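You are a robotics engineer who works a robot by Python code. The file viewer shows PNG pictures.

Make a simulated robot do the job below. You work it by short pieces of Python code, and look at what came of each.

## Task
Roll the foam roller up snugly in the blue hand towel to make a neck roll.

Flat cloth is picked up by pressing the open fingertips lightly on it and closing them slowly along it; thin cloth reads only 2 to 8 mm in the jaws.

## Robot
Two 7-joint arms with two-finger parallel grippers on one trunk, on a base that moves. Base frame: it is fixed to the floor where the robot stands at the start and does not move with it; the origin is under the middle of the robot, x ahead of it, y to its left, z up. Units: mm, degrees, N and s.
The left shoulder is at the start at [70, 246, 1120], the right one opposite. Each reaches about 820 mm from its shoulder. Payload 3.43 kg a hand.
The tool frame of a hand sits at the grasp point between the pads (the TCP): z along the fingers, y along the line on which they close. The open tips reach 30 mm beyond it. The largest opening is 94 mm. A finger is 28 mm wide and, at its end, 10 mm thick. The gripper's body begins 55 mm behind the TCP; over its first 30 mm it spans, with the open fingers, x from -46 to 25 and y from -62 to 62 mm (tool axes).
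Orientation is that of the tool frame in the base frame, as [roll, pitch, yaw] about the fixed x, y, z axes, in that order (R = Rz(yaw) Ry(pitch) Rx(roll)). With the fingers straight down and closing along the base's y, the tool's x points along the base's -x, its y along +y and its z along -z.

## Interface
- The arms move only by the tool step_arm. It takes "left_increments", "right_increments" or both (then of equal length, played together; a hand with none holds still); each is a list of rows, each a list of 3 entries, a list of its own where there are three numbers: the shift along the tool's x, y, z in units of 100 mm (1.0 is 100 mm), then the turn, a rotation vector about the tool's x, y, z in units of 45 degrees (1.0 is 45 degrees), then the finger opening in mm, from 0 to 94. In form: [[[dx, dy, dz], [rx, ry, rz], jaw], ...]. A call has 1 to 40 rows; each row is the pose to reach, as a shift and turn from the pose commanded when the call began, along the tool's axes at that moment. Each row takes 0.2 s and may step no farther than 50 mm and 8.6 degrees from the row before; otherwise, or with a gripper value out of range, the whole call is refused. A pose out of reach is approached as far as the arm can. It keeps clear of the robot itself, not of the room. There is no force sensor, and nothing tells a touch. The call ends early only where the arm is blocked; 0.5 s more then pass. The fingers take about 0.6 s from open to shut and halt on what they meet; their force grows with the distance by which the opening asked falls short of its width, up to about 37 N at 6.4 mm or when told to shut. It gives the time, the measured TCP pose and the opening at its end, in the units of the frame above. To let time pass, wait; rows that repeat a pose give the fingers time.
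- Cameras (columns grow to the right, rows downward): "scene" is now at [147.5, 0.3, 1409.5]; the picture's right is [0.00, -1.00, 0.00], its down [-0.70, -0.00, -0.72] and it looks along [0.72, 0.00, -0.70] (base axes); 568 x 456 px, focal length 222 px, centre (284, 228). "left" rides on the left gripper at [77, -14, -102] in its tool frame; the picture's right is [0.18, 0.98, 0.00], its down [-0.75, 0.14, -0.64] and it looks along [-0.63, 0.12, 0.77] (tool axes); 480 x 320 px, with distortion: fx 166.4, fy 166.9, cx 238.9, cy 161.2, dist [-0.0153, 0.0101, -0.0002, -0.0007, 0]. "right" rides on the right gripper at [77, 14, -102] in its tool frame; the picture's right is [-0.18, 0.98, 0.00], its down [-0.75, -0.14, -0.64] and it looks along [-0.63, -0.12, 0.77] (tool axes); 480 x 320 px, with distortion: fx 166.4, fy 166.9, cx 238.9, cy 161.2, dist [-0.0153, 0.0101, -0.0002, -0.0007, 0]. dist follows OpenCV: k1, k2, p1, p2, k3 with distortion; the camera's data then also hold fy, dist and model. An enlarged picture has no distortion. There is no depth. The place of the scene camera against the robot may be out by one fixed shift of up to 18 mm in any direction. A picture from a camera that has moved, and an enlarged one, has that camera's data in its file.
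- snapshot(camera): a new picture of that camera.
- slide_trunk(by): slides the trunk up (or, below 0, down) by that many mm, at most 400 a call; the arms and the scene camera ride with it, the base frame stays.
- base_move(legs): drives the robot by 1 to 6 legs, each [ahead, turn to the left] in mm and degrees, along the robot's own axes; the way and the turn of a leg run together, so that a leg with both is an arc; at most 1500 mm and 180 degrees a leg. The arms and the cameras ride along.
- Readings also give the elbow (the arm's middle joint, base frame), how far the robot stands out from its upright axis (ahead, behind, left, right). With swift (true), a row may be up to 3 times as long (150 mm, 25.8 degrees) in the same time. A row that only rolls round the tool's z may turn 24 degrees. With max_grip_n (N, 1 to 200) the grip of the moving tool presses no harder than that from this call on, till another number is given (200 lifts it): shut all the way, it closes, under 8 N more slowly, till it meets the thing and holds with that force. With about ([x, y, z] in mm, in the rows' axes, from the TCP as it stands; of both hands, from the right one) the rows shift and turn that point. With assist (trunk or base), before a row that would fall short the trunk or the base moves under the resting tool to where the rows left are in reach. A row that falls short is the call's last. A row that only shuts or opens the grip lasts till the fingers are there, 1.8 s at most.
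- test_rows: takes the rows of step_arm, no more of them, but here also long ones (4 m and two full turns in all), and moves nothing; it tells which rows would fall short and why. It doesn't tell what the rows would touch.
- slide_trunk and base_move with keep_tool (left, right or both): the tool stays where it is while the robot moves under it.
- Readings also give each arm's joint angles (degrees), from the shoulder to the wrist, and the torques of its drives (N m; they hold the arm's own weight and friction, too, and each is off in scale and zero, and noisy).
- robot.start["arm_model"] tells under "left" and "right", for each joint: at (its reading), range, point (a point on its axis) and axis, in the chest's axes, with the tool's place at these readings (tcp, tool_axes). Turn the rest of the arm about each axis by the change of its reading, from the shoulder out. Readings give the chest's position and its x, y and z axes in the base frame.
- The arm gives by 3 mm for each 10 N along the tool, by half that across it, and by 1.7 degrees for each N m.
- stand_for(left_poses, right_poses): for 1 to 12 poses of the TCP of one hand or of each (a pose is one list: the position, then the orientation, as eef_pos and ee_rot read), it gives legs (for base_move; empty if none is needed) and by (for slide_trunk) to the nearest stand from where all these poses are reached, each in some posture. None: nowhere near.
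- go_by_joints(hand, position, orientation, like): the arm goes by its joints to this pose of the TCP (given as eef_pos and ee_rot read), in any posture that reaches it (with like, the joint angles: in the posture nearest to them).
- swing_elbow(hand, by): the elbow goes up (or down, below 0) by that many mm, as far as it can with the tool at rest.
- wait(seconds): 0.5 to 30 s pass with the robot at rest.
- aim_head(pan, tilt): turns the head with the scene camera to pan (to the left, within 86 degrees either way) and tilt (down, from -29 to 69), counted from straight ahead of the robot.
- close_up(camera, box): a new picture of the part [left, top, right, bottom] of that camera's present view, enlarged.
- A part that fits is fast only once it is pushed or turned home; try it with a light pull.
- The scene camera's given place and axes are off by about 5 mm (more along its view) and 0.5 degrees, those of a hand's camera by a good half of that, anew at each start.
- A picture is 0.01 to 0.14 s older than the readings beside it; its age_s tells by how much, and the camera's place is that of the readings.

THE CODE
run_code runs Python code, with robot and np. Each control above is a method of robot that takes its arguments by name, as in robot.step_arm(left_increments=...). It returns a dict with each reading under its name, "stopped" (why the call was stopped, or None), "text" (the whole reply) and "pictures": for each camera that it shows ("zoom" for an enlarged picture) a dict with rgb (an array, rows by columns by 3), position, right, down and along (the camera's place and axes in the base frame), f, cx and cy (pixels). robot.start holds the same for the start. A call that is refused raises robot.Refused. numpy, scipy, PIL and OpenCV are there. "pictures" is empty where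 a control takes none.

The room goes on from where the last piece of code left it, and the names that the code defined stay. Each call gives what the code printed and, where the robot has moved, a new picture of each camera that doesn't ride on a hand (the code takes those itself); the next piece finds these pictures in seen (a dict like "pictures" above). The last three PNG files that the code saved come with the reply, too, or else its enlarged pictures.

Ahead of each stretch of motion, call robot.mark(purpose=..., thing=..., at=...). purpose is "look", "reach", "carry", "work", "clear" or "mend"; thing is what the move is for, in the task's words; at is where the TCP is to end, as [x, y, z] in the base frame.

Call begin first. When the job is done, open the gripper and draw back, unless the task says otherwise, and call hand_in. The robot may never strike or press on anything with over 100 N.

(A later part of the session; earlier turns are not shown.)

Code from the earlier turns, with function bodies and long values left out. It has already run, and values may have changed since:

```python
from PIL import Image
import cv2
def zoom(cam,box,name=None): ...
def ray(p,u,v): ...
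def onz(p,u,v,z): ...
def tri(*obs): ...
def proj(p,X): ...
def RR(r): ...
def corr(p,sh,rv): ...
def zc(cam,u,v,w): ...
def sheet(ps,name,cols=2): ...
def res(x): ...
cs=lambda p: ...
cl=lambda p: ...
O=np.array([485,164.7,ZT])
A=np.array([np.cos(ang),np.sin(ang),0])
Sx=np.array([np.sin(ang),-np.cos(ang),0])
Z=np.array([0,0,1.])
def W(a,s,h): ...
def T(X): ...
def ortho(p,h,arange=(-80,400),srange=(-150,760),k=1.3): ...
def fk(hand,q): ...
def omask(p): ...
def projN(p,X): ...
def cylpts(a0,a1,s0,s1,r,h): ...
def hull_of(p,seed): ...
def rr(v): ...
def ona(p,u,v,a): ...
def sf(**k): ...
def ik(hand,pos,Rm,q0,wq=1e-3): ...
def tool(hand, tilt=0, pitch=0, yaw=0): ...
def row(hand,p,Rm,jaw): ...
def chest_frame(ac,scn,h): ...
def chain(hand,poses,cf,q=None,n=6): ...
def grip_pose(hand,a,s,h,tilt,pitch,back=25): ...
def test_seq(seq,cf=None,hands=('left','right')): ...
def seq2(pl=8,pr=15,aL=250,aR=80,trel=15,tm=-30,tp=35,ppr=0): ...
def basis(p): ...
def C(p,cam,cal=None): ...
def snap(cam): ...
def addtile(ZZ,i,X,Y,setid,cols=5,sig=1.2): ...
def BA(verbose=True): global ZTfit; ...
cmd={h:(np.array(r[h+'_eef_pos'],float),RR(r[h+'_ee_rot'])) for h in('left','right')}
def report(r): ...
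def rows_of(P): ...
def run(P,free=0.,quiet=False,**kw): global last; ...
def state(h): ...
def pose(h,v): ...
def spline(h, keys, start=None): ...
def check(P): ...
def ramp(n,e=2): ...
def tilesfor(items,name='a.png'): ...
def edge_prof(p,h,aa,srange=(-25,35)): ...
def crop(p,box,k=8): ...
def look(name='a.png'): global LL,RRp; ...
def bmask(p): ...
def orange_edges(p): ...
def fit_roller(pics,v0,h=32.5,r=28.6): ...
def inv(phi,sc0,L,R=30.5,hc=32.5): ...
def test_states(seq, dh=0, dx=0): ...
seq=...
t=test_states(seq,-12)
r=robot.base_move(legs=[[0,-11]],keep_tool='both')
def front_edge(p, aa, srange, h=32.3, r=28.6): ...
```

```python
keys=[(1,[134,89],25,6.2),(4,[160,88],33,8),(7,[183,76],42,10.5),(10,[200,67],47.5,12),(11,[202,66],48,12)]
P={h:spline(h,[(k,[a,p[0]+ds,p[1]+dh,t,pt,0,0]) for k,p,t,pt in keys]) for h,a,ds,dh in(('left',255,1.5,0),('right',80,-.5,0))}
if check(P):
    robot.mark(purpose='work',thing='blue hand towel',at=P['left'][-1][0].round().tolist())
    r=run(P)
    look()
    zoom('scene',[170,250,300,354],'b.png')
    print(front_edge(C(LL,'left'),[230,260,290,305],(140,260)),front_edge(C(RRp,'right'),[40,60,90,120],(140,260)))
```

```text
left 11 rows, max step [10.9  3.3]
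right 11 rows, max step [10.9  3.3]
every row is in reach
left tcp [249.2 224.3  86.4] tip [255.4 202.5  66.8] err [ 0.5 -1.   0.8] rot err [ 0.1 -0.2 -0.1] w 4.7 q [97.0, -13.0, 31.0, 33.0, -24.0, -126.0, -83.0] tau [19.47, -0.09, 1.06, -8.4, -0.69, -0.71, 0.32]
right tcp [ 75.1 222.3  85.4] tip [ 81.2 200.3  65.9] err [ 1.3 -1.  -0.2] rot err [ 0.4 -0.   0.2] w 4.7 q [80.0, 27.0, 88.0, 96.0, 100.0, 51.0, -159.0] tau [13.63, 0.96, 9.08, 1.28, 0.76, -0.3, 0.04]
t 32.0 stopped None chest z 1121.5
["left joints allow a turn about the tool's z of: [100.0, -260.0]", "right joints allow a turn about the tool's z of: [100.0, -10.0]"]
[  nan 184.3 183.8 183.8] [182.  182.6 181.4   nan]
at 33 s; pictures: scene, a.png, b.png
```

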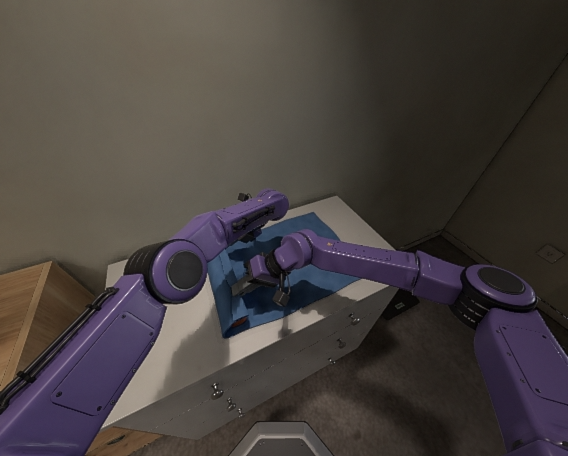

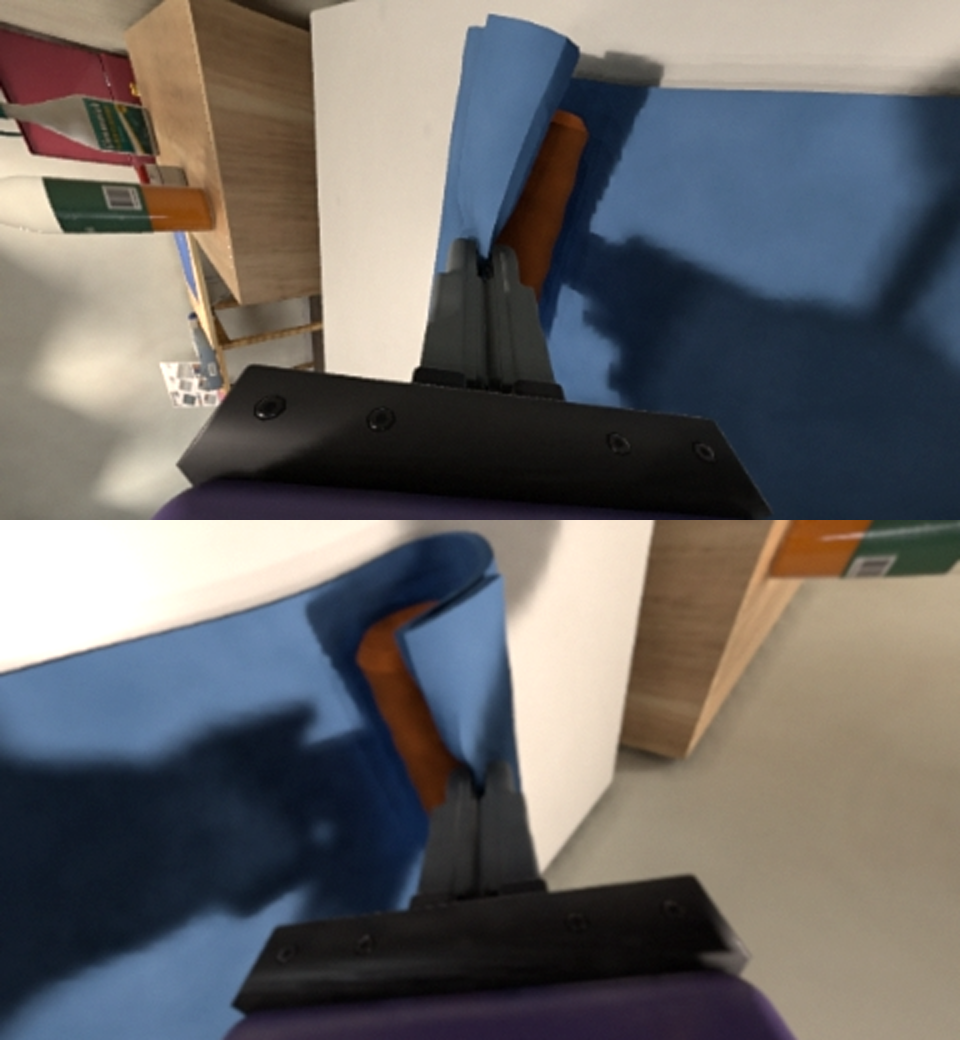

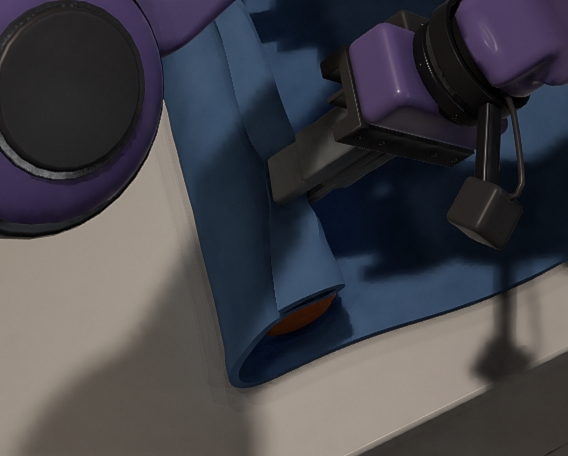

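```python
keys=[(1,[203,65],48,12,8),(2,[204,64],48,12,16),(3,[208,64],47,12.5,24),(4,[216,65],45,13,32),(6,[232,72],38,14.5,44),(8,[238,88],28,15,56)]
P={h:spline(h,[(k,[a,p[0]+ds,p[1]+dh,t,pt,0,w]) for k,p,t,pt,w in keys]) for h,a,ds,dh in(('left',255,1.5,0),('right',80,-.5,0))}
if check(P):
    robot.mark(purpose='work',thing='blue hand towel',at=P['left'][-1][0].round().tolist())
    r=run(P,free=.3)
    look()
    zoom('scene',[170,250,300,354],'b.png')
```

```text
left 8 rows, max step [10.7  5.4]
right 8 rows, max step [10.7  5.4]
every row is in reach
left tcp [248.  253.8 113.5] tip [255.6 240.1  87.9] err [ 0.7  0.6 -0.1] rot err [ 0.1 -0.2  0.1] w 56.4 q [112.0, -4.0, 37.0, 53.0, -30.0, -102.0, -86.0] tau [19.57, 1.1, 3.12, -7.66, -0.3, -0.3, 0.34]
right tcp [ 72.8 250.4 115.2] tip [ 80.5 236.7  89.6] err [ 0.6 -0.7  1.6] rot err [ 0.2 -0.2  0. ] w 56.1 q [97.0, 25.0, 80.0, 101.0, 86.0, 59.0, -145.0] tau [14.62, 0.92, 8.68, -0.5, 0.14, -0.32, 0.16]
t 36.9 stopped None chest z 1121.5
["left joints allow a turn about the tool's z of: [100.0, -170.0]", "right joints allow a turn about the tool's z of: [320.0, -20.0]"]
at 38 s; pictures: scene, a.png, b.png
```

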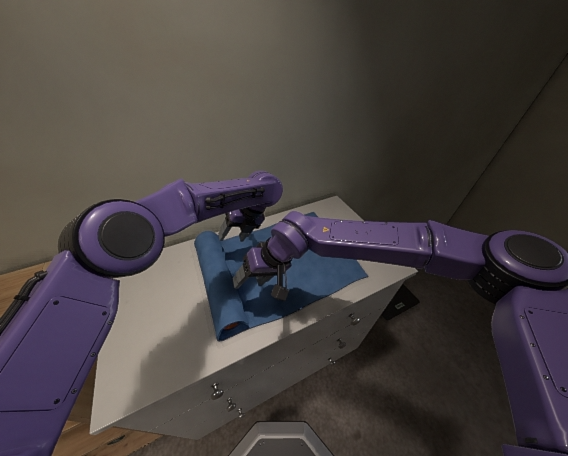

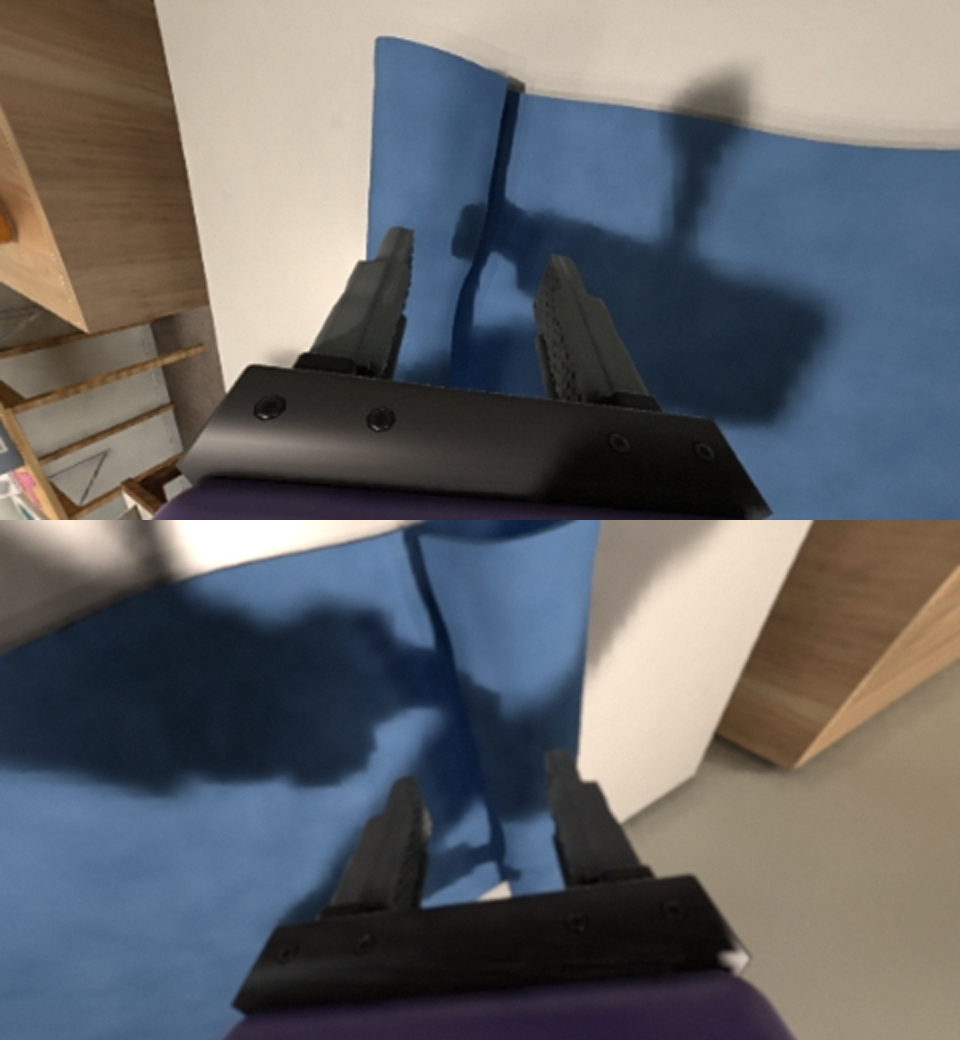

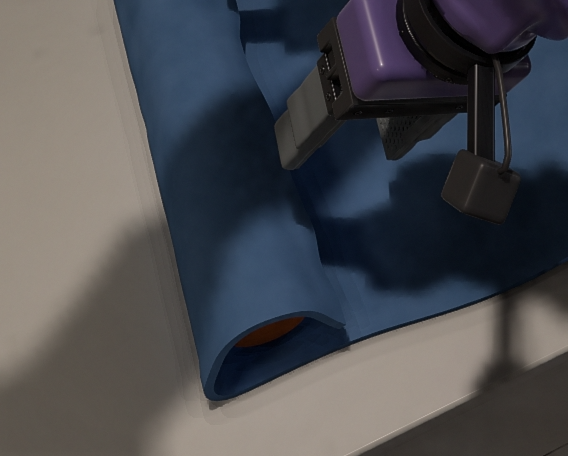

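```python
def section(p,a,srange,hrange=(-15,95),k=6,gain=2.0):
    ss=np.arange(srange[0],srange[1],1/k);hh=np.arange(hrange[1],hrange[0],-1/k)
    Hg,Sg=np.meshgrid(hh,ss,indexing='ij')
    X=O+a*A+Sg[...,None]*Sx+Hg[...,None]*Z-p['position']
    d=X@p['along'];u=p['cx']+p['f']*(X@p['right'])/d-.5;v=p['cy']+p['f']*(X@p['down'])/d-.5
    im=np.ascontiguousarray(np.clip(cv2.remap(p['rgb'],u.astype('f4'),v.astype('f4'),cv2.INTER_CUBIC)*gain,0,255).astype('u1'))
    for s in range(int(np.ceil(srange[0]/20))*20,int(srange[1]),20):
        for h in range(0,hrange[1],20):
            q=(int((s-srange[0])*k),int((hrange[1]-h)*k));cv2.drawMarker(im,q,(0,255,0),cv2.MARKER_CROSS,5,1)
            if h==0: cv2.putText(im,str(s),(q[0]-10,q[1]+50),0,.4,(255,255,0),1)
    return im
zs9=C(zoom('scene',[185,280,281,357]),'scene')
print(T(zs9['position']))
sheet([section(zs9,2,(120,270),k=5),section(zs9,25,(120,270),k=5)],'a.png',1)
zoom('right',[170,0,350,120],'b.png');zoom('left',[150,0,330,120],'c.png')
```

```text
[-241.32365286  193.09641272  594.08440268]
at 38 s; pictures: a.png, b.png, c.png
```

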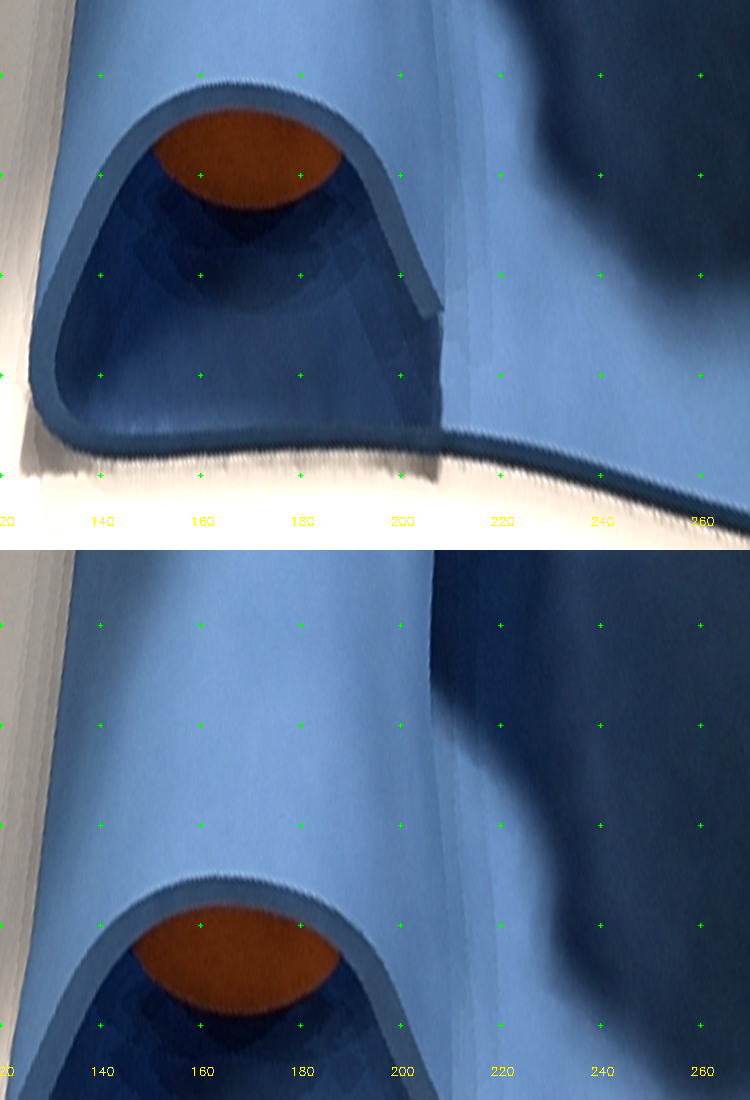

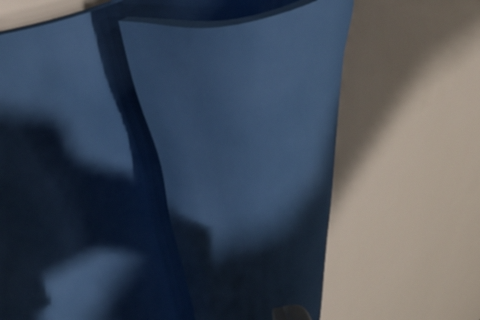

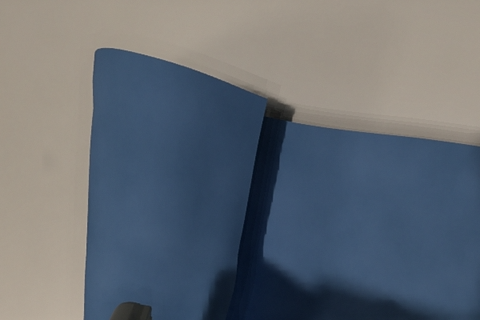

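```python
zs10=C(zoom('scene',[160,220,310,345]),'scene')
Image.fromarray(ortho(zs10,25,(-20,360),(90,290),2.4)).save('a.png')
sheet([ortho(C(LL,'left'),25,(150,370),(90,290),2.4),ortho(C(RRp,'right'),25,(-20,200),(90,290),2.4)],'b.png')
print(T(LL['position']),T(RRp['position']))
```

```text
[295.42886357 296.24997312 225.2       ] [-29.11212609 274.37130702 190.7       ]
at 38 s; pictures: a.png, b.png
```

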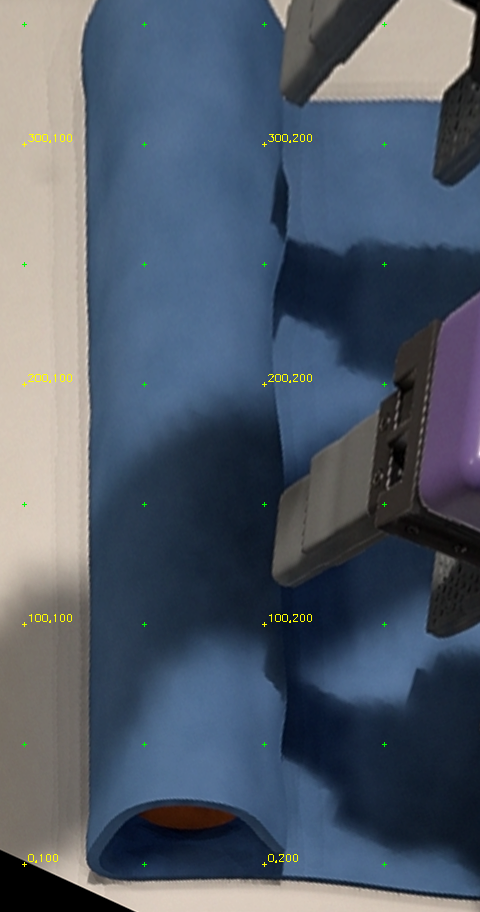

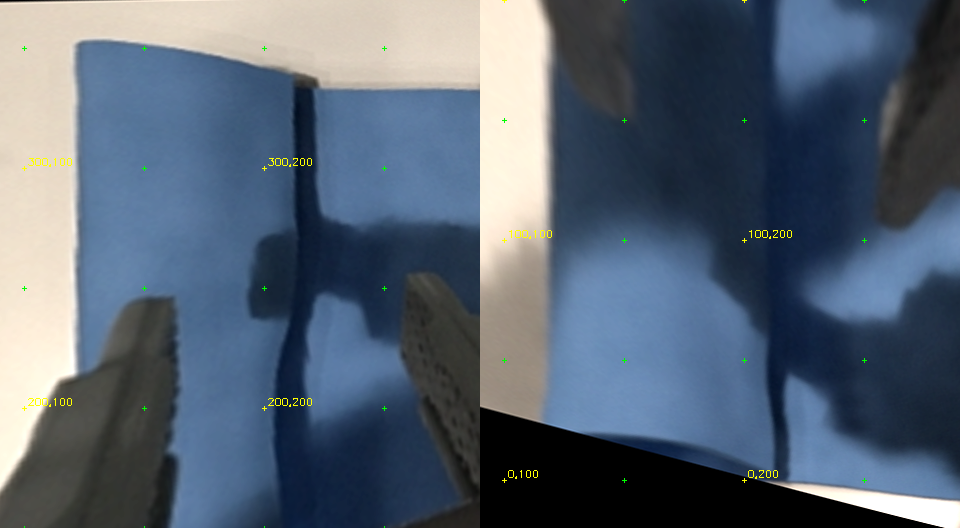

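```python
def rp(a,sc_,hc,th,pitch,jaw,d=5,e=0,yaw=0):
    t=np.radians(th)
    return [a,sc_-d*np.sin(t)+e*np.cos(t),hc-d*np.cos(t)-e*np.sin(t),th,pitch,yaw,jaw]
for pl,pr in [(5,8),(8,12),(12,15),(15,18)]:
    seq=[(rp(252,171,32,-10,pl,90,-50),rp(85,171,32,-10,pr,90,-50)),(rp(252,171,32,-30,pl,90),rp(85,171,32,-30,pr,90)),(rp(252,190,40,10,pl,60),rp(85,190,40,10,pr,60)),(rp(252,208,35,42,pl,60),rp(85,208,35,42,pr,60)),(rp(252,208,35,30,pl,85,-30),None),(rp(205,208,35,0,pl,85,-30),None),(rp(205,208,35,-35,pl,85),None)]
    print(pl,pr,test_states(seq)[:200])
```

```text
5 8 right hand would fall short: row 2 (row 2: joint 2 at its end (1 is at the shoulder); short by 6.0 mm and 2.0 degrees; another posture of the arm reaches the last pose; with assist the robot looks for
8 12 every row is in reach
12 15 every row is in reach
15 18 every row is in reach
at 38 s; pictures: scene
```

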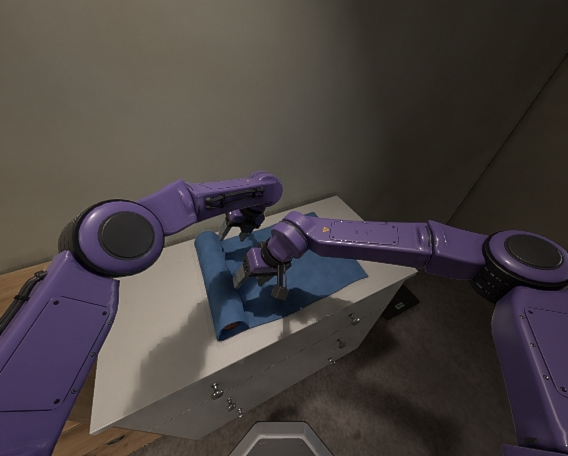

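```python
def approach_keys(a,pitch,sc_):
    return [(1,[a,232,90,24,pitch+2,0,62]),(3,[a,204,90,8,pitch+1,0,78]),(5,[a,174,80,-7,pitch,0,90]),(7,rp(a,sc_,32,-19,pitch,90,-24)),(9,rp(a,sc_,32,-24,pitch,90,-2)),(10,rp(a,sc_,32,-25.5,pitch,84,1)),(11,rp(a,sc_,32,-27,pitch,76,3)),(12,rp(a,sc_,32,-28,pitch,68,4.5)),(13,rp(a,sc_,32,-28,pitch,52,4.5))]
def fixjaw(rows,j0):
    out=[];j=j0
    for p,Rm,w in rows:
        if abs(w-j)>=3.2: j=w
        out.append((p,Rm,j))
    return out
P={'left':fixjaw(spline('left',approach_keys(252,10,171.5)),56),'right':fixjaw(spline('right',approach_keys(85,13,171)),56)}
print([round(q[2]) for q in P['left']])
if check(P):
    robot.mark(purpose='reach',thing='foam roller in the towel',at=P['left'][-1][0].round().tolist())
    r=run(P,max_grip_n=10)
    look()
    zs9=C(zoom('scene',[185,280,281,357]),'scene');Image.fromarray(section(zs9,3,(110,260),k=5)).save('b.png')
```

```text
[62, 70, 78, 86, 90, 90, 90, 90, 90, 84, 76, 68, 52]
left 13 rows, max step [20.9  8.7]
right 13 rows, max step [20.8  8.7]
every row is in reach
at 38 s; pictures: scene
```

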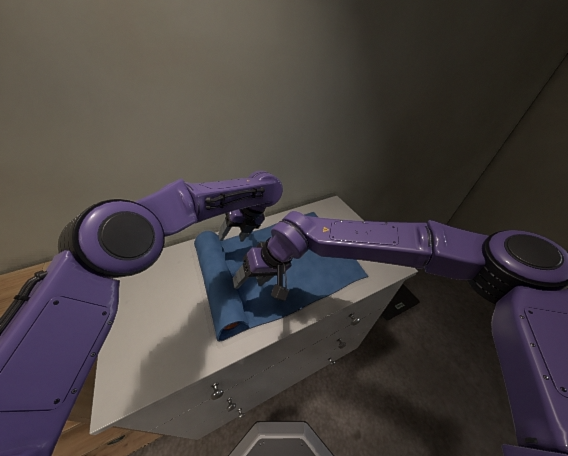

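```python
def approach_keys(a,pitch,sc_):
    return [(1,[a,232,90,23,pitch+2,0,62]),(3,[a,204,90,8.5,pitch+1,0,78]),(5,[a,174,80,-6.5,pitch,0,90]),(7,rp(a,sc_,32,-19,pitch,90,-24)),(9,rp(a,sc_,32,-24,pitch,90,-2)),(10,rp(a,sc_,32,-25.5,pitch,84,1)),(11,rp(a,sc_,32,-27,pitch,76,3)),(12,rp(a,sc_,32,-28,pitch,68,4.5)),(13,rp(a,sc_,32,-28,pitch,52,4.5))]
P={'left':fixjaw(spline('left',approach_keys(252,10,171.5)),56),'right':fixjaw(spline('right',approach_keys(85,13,171)),56)}
if check(P):
    robot.mark(purpose='reach',thing='foam roller in the towel',at=P['left'][-1][0].round().tolist())
    r=run(P,max_grip_n=10)
    look()
    zs9=C(zoom('scene',[185,280,281,357]),'scene');Image.fromarray(section(zs9,3,(110,260),k=5)).save('b.png')
```

```text
left 13 rows, max step [20.8  7.7]
right 13 rows, max step [20.7  7.7]
every row is in reach
left tcp [247.3 159.1  53.2] tip [252.4 173.   27.1] err [ 0.5 -0.7 -0.9] rot err [-0.1 -0.3  0.1] w 63.8 q [115.0, 49.0, 44.0, 97.0, -59.0, -39.0, -109.0] tau [15.17, -3.08, 7.53, -4.74, 0.09, 0.45, 0.32]
right tcp [ 79.7 159.7  53.3] tip [ 86.3 173.3  27.4] err [ 1.4  0.3 -0.5] rot err [ 0.3 -0.2 -0. ] w 64.1 q [96.0, -24.0, 70.0, 68.0, 44.0, 112.0, -152.0] tau [11.54, 1.98, 6.99, -1.45, -0.42, -0.12, 0.13]
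t 42.1 stopped None chest z 1121.5
["left joints allow a turn about the tool's z of: [70.0, -360.0]", "right joints allow a turn about the tool's z of: [260.0, 0.0]"]
at 42 s; pictures: scene, a.png, b.png
```

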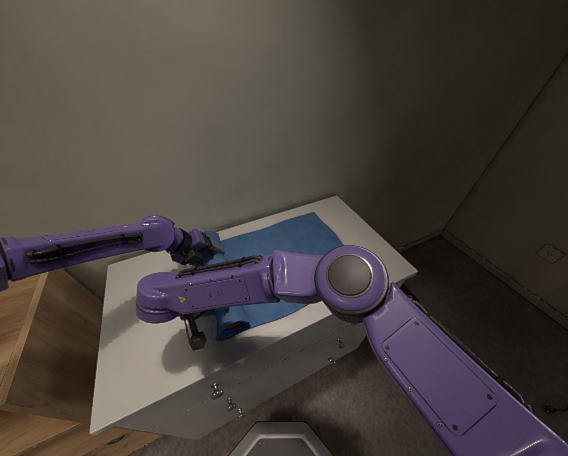

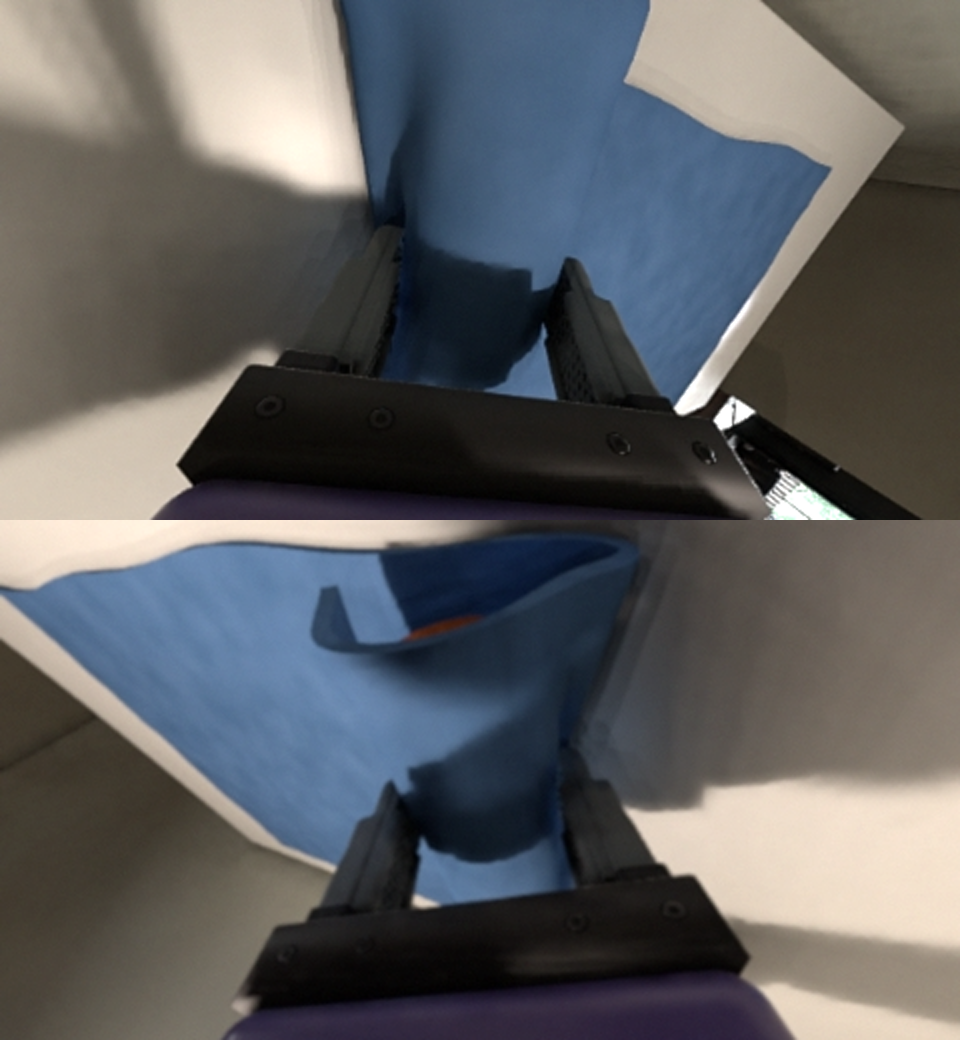

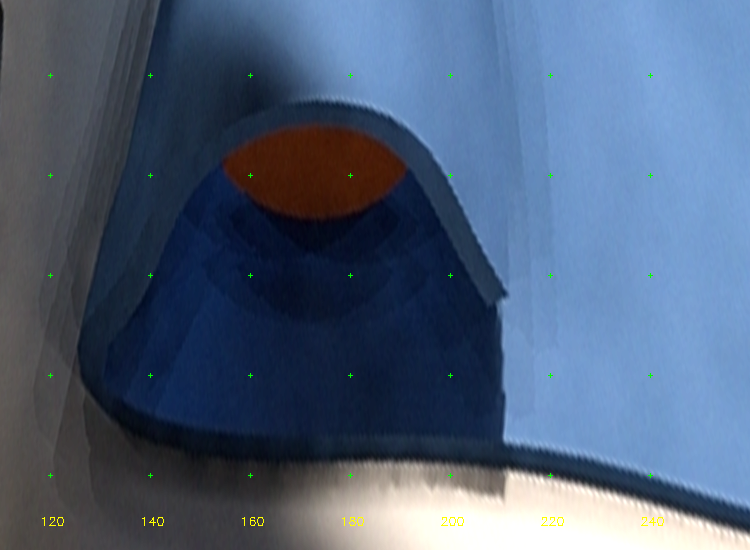

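```python
def stroke(h,a,pitch,s0_,s1_,h0,h1,th0,th1,lift,n,jaw,d=4.5,yaw=0):
    return [pose(h,rp(a,s0_+(s1_-s0_)*u,h0+(h1-h0)*u+lift*np.sin(np.pi*u)**.8 if u<1 else h1,th0+(th1-th0)*u,pitch,jaw,d,yaw=yaw)) for u in np.clip(ramp(n,1.5),0,1)]
P={'left':stroke('left',252,10,171.5,200,32,35,-28,40,6,11,52),'right':stroke('right',85,13,171,200,32,35,-28,40,6,11,52)}
if check(P):
    robot.mark(purpose='work',thing='foam roller in the towel',at=P['left'][-1][0].round().tolist())
    r=run(P)
    look()
    zs9=C(zoom('scene',[190,275,286,352]),'scene');Image.fromarray(section(zs9,3,(130,280),k=5)).save('b.png')
```

```text
left 11 rows, max step [6.5 6.8]
right 11 rows, max step [6.5 6.8]
every row is in reach
left tcp [247.3 216.3  52.9] tip [252.3 197.3  30.2] err [ 0.5  0.2 -1.3] rot err [ 0.  -0.4  0.1] w 63.8 q [100.0, -8.0, 32.0, 43.0, -27.0, -113.0, -85.0] tau [19.89, 0.1, 1.17, -8.51, -0.52, -0.51, 0.49]
right tcp [ 78.2 216.3  55.3] tip [ 84.9 197.3  33. ] err [-0.   0.4  1.4] rot err [ 0.3 -0.1  0.1] w 63.9 q [62.0, 21.0, 106.0, 95.0, 66.0, 69.0, -155.0] tau [13.06, -0.54, 8.09, 4.05, 0.6, -0.35, 0.17]
t 45.0 stopped None chest z 1121.6
["left joints allow a turn about the tool's z of: [100.0, -200.0]", "right joints allow a turn about the tool's z of: [360.0, -20.0]"]
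at 45 s; pictures: scene, a.png, b.png
```

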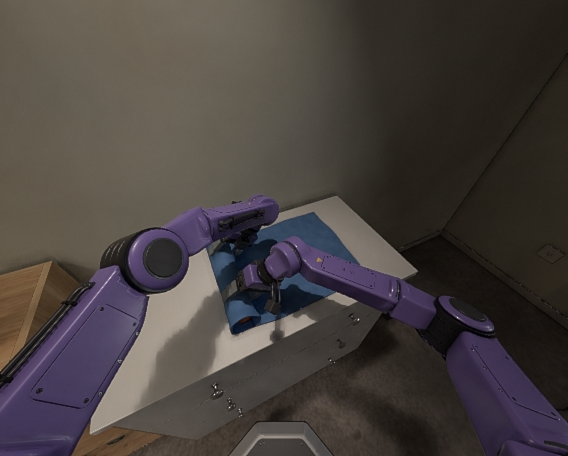

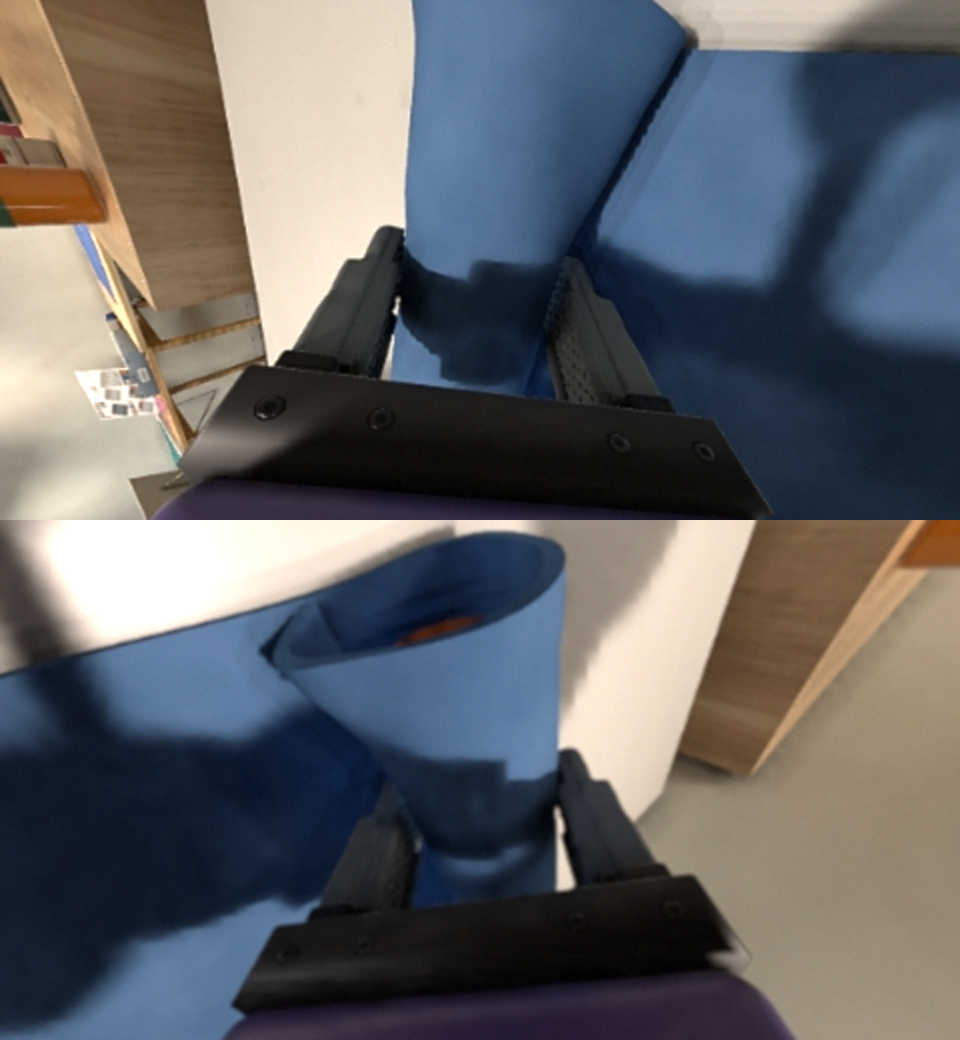

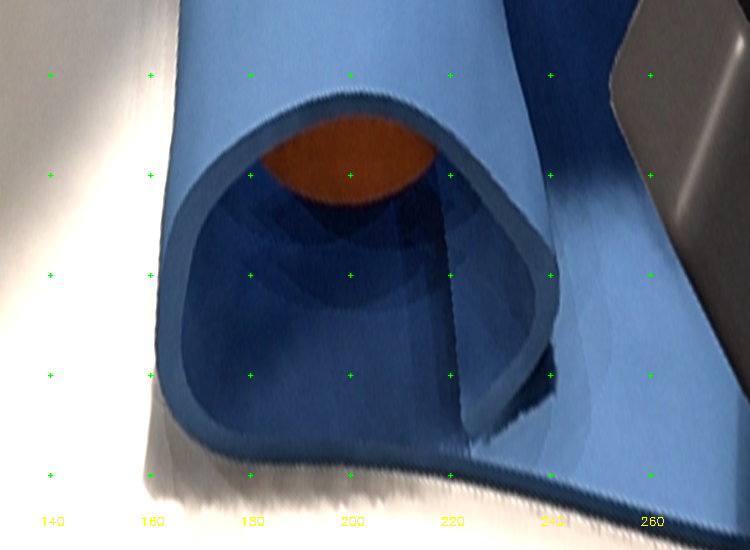

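```python
zl11=zoom('left',[240,0,400,140]);zs11=zoom('scene',[190,215,290,295])
Image.fromarray(cv2.resize(np.clip(zl11['rgb']*1.6,0,255).astype('u1'),None,fx=2,fy=2,interpolation=cv2.INTER_CUBIC)).save('a.png')
Image.fromarray(np.clip(zs11['rgb']*1.8,0,255).astype('u1')).save('b.png')
Image.fromarray(ortho(C(LL,'left'),4,(180,370),(140,300),4)).save('c.png');print(T(LL['position']))
```

```text
[305.82404472 276.94841337 149.9       ]
at 45 s; pictures: a.png, b.png, c.png
```

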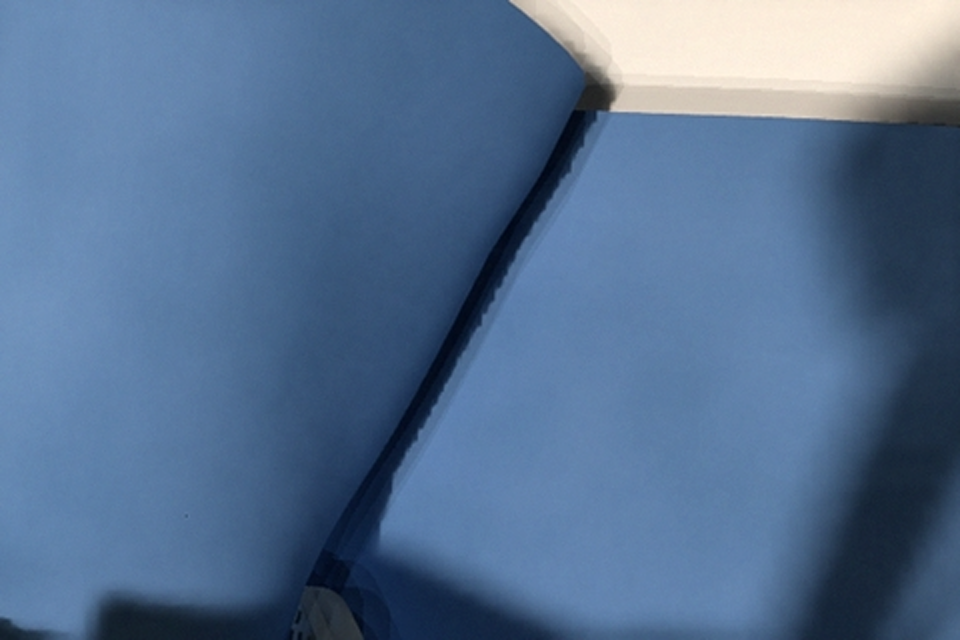

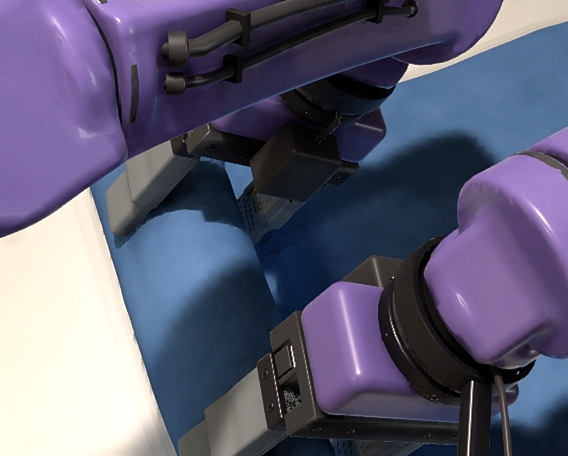

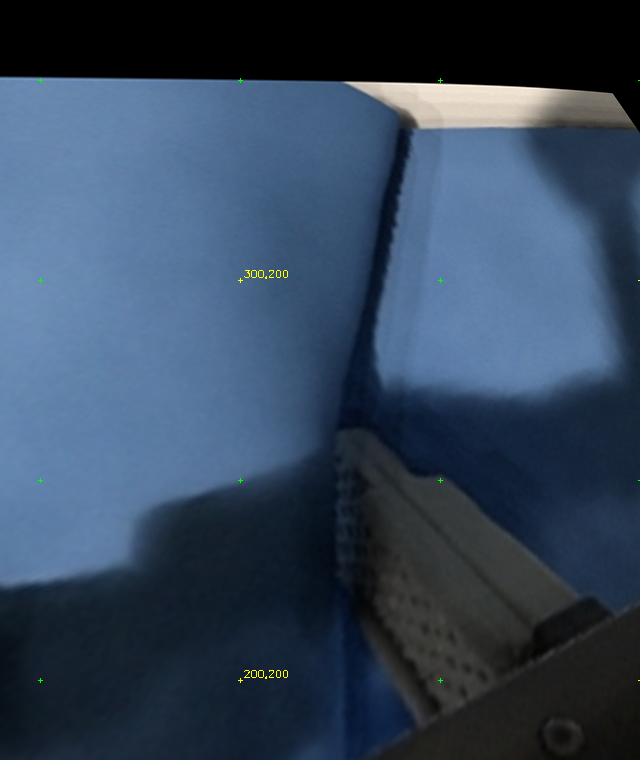

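```python
def regrip(h,a0,a1,p0,p1,sc_,hc,th0,th1,D0,D1,hc1=None,wide=86,d=4.5,sc1=None):
    hc1=hc if hc1 is None else hc1;sc1=sc_ if sc1 is None else sc1
    rows=[(cmd[h][0],cmd[h][1],D0+7)]
    n=int(np.ceil((th0-th1)/7.9+1.5));U=ramp(n,2)
    for i,u in enumerate(U):
        th=th0+(th1-th0)*u
        w=np.interp(i,[0,1,2,n-4,n-3,n-2,n-1],[D0+12,min(wide,D0+18),wide,wide,min(wide,D1+19),D1+13,D1+7])
        w=min(w,94)
        lo=np.clip((abs(th)-10)/25,0,1)
        D=D0+(D1-D0)*u
        e=-np.sign(th)*lo*max(0,(w-D)/2-3.5)
        dd=d-np.interp(i,[-1,1,n-3,n-1],[0,5,5,0])
        rows.append(pose(h,rp(a0+(a1-a0)*u,sc_+(sc1-sc_)*u,hc+(hc1-hc)*u,th,p0+(p1-p0)*u,w,dd,e)))
    rows=fixjaw(rows,0)
    rows.append((rows[-1][0],rows[-1][1],D1-14))
    return rows
def lowest(h,rows):
    o=[]
    for p,Rm,w in rows:
        w=max(w,64);o.append(round(min(T(p+Rm@[x_,y_*(w/2+8),30])[2] for x_ in(-8,8) for y_ in(-1,1)),1))
    return o
P={'left':regrip('left',252,255,10,11,200,35,40,-38,64,64)}
print([round(q[2]) for q in P['left']],lowest('left',P['left']))
if check(P):
    robot.mark(purpose='reach',thing='foam roller in the towel',at=P['left'][-1][0].round().tolist())
    r=run(P)
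    look()
    zs9=C(zoom('scene',[190,275,286,352]),'scene');Image.fromarray(section(zs9,3,(130,280),k=5)).save('b.png')
    Image.fromarray(np.clip(zoom('scene',[170,205,290,301])['rgb']*1.7,0,255).astype('u1')).save('c.png')
```

```text
[71, 76, 82, 86, 86, 86, 86, 86, 86, 86, 86, 77, 71, 50] [np.float64(2.5), np.float64(6.1), np.float64(11.4), np.float64(15.4), np.float64(20.5), np.float64(26.5), np.float64(33.2), np.float64(28.3), np.float64(22.0), np.float64(16.6), np.float64(11.6), np.float64(7.2), np.float64(3.5), np.float64(5.6)]
left 14 rows, max step [5.6 7.5]
every row is in reach
left tcp [248.9 183.8  54.8] tip [254.5 201.8  31.5] err [-0.4 -0.9  0.1] rot err [ 0.1 -0.3 -0. ] w 63.3 q [110.0, 51.0, 49.0, 97.0, -59.0, -30.0, -115.0] tau [15.44, -3.63, 8.62, -3.7, 0.34, 0.85, 0.41]
right tcp [ 78.1 214.9  55.6] tip [ 84.8 196.   33.3] err [-0.2 -1.   1.7] rot err [ 0.3 -0.1  0.1] w 63.9 q [62.0, 22.0, 106.0, 95.0, 65.0, 70.0, -155.0] tau [13.28, -1.11, 8.35, 3.58, 0.53, -0.45, -0.02]
t 49.8 stopped None chest z 1121.2
["left joints allow a turn about the tool's z of: [60.0, -360.0]"]
at 50 s; pictures: scene, a.png, b.png, c.png
```

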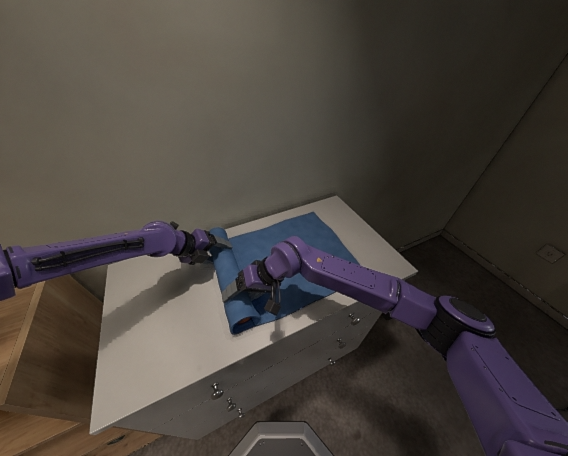

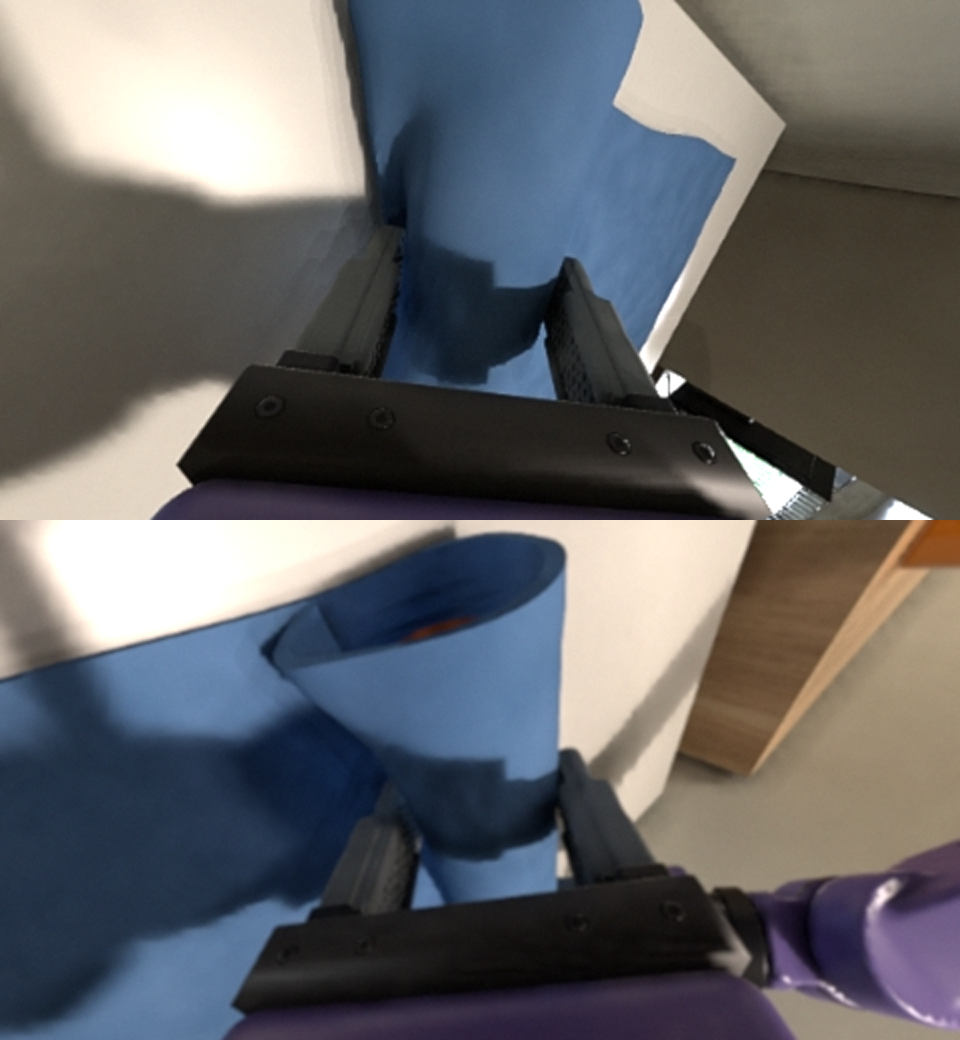

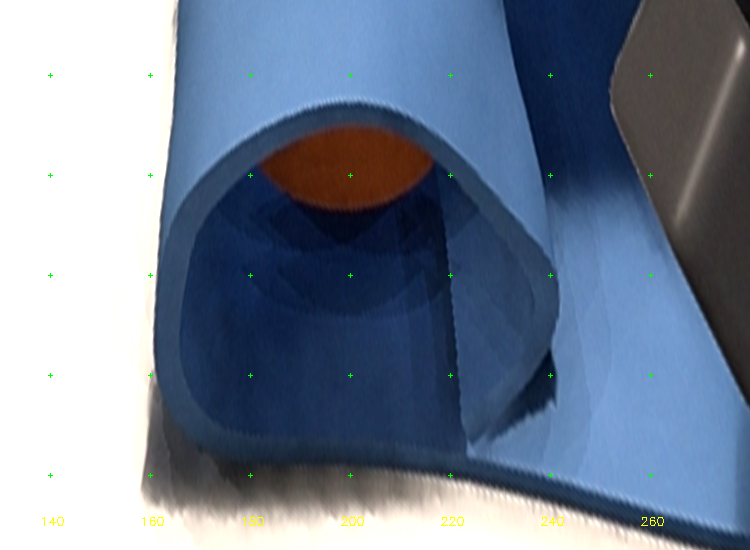

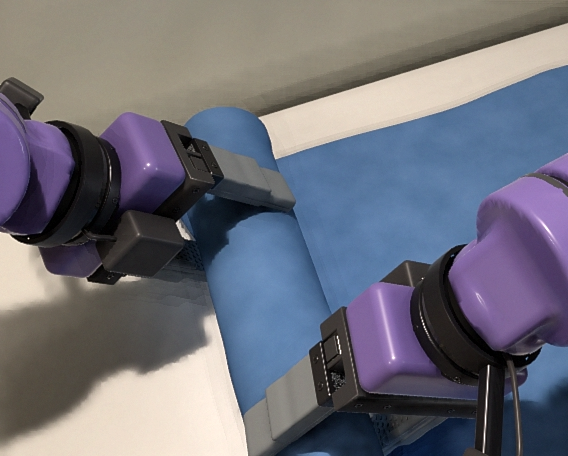

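```python
P={'right':regrip('right',85,85,13,15,200,35,40,-38,64,64,hc1=34.5)}
if check(P):
    robot.mark(purpose='reach',thing='foam roller in the towel',at=P['right'][-1][0].round().tolist())
    r=run(P)
    if 58<r['right_width']<70:
        P={'left':stroke('left',255,11,200,210,35,37,-38,41,4,12,50),'right':stroke('right',85,15,200,210,34.5,36.5,-38,41,4,12,50)}
        if check(P):
            robot.mark(purpose='work',thing='foam roller in the towel',at=P['left'][-1][0].round().tolist())
            r=run(P)
    look()
    zs9=C(zoom('scene',[190,275,286,352]),'scene');Image.fromarray(section(zs9,3,(140,290),k=5)).save('b.png')
```

```text
right 14 rows, max step [5.5 7.5]
every row is in reach
left tcp [249.  183.9  54.4] tip [254.6 202.   31.1] err [-0.3 -0.8 -0.3] rot err [ 0.1 -0.2 -0. ] w 63.3 q [109.0, 52.0, 50.0, 97.0, -60.0, -30.0, -115.0] tau [16.32, -3.01, 8.65, -3.17, 0.36, 1.01, 0.45]
right tcp [ 76.6 184.8  53.8] tip [ 84.3 202.7  31. ] err [-0.6 -0.1  0. ] rot err [-0.2 -0.1 -0.1] w 63.3 q [94.0, -24.0, 69.0, 69.0, 31.0, 123.0, -159.0] tau [11.56, 1.53, 6.81, -1.49, -0.41, -0.14, 0.14]
t 54.2 stopped None chest z 1120.4
["right joints allow a turn about the tool's z of: [360.0, -10.0]"]
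left 12 rows, max step [4.6 7.2]
right 12 rows, max step [4.6 7.2]
every row is in reach
left tcp [248.3 227.5  57.5] tip [253.8 208.3  35.2] err [-1.   1.2  1.7] rot err [-0.2 -0.2  0.2] w 63.6 q [98.0, -10.0, 30.0, 37.0, -26.0, -115.0, -86.0] tau [18.39, -0.18, 0.76, -7.12, -0.61, -0.32, 0.33]
right tcp [ 77.1 225.5  56. ] tip [ 84.9 206.4  34.2] err [-0.2 -0.6  1. ] rot err [ 0.2  0.1 -0.1] w 63.3 q [52.0, 21.0, 116.0, 97.0, 55.0, 76.0, -159.0] tau [10.96, -1.94, 6.48, 3.98, 0.72, 0.15, 0.19]
t 57.2 stopped None chest z 1122.4
["left joints allow a turn about the tool's z of: [100.0, -210.0]", "right joints allow a turn about the tool's z of: [360.0, -20.0]"]
at 57 s; pictures: scene, a.png, b.png
```

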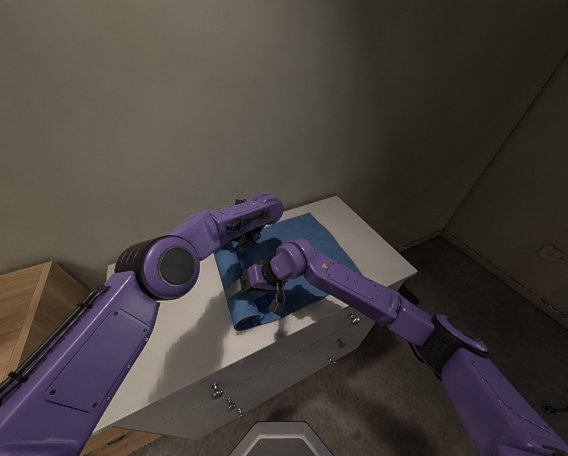

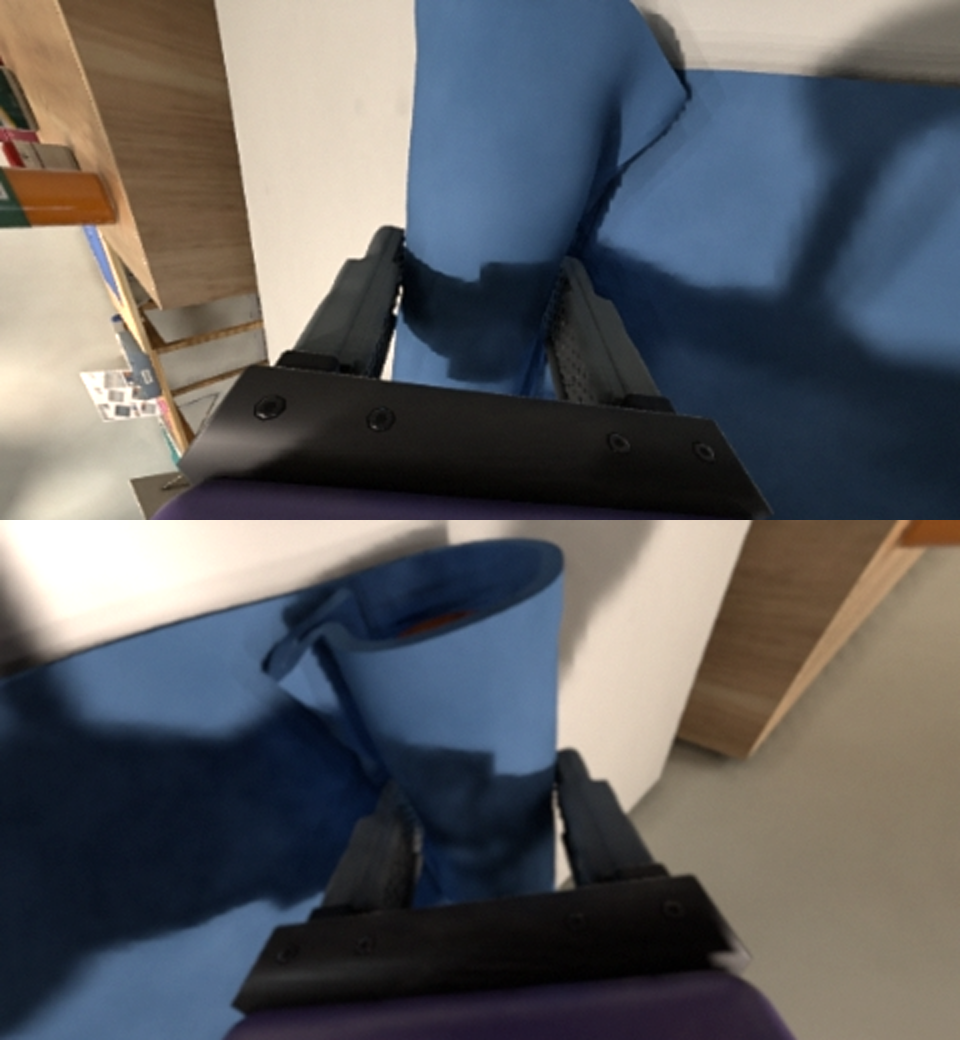

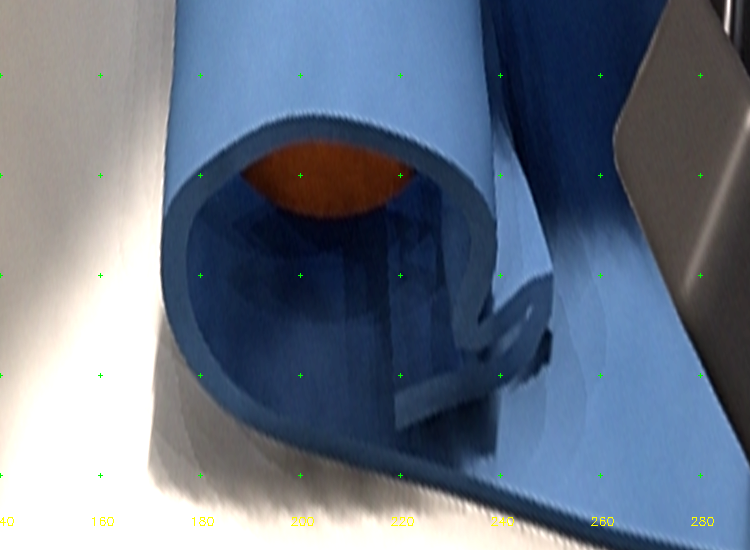

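```python
def big(p,g=1.8,k=2): return cv2.resize(np.clip(p['rgb']*g,0,255).astype('u1'),None,fx=k,fy=k,interpolation=cv2.INTER_CUBIC)
Image.fromarray(big(zoom('right',[115,0,295,150]),2.0)).save('a.png')
Image.fromarray(big(zoom('left',[240,0,380,200]),2.0)).save('b.png')
Image.fromarray(big(zoom('scene',[195,235,305,340]),2.2)).save('c.png')
```

```text
at 57 s; pictures: a.png, b.png, c.png
```

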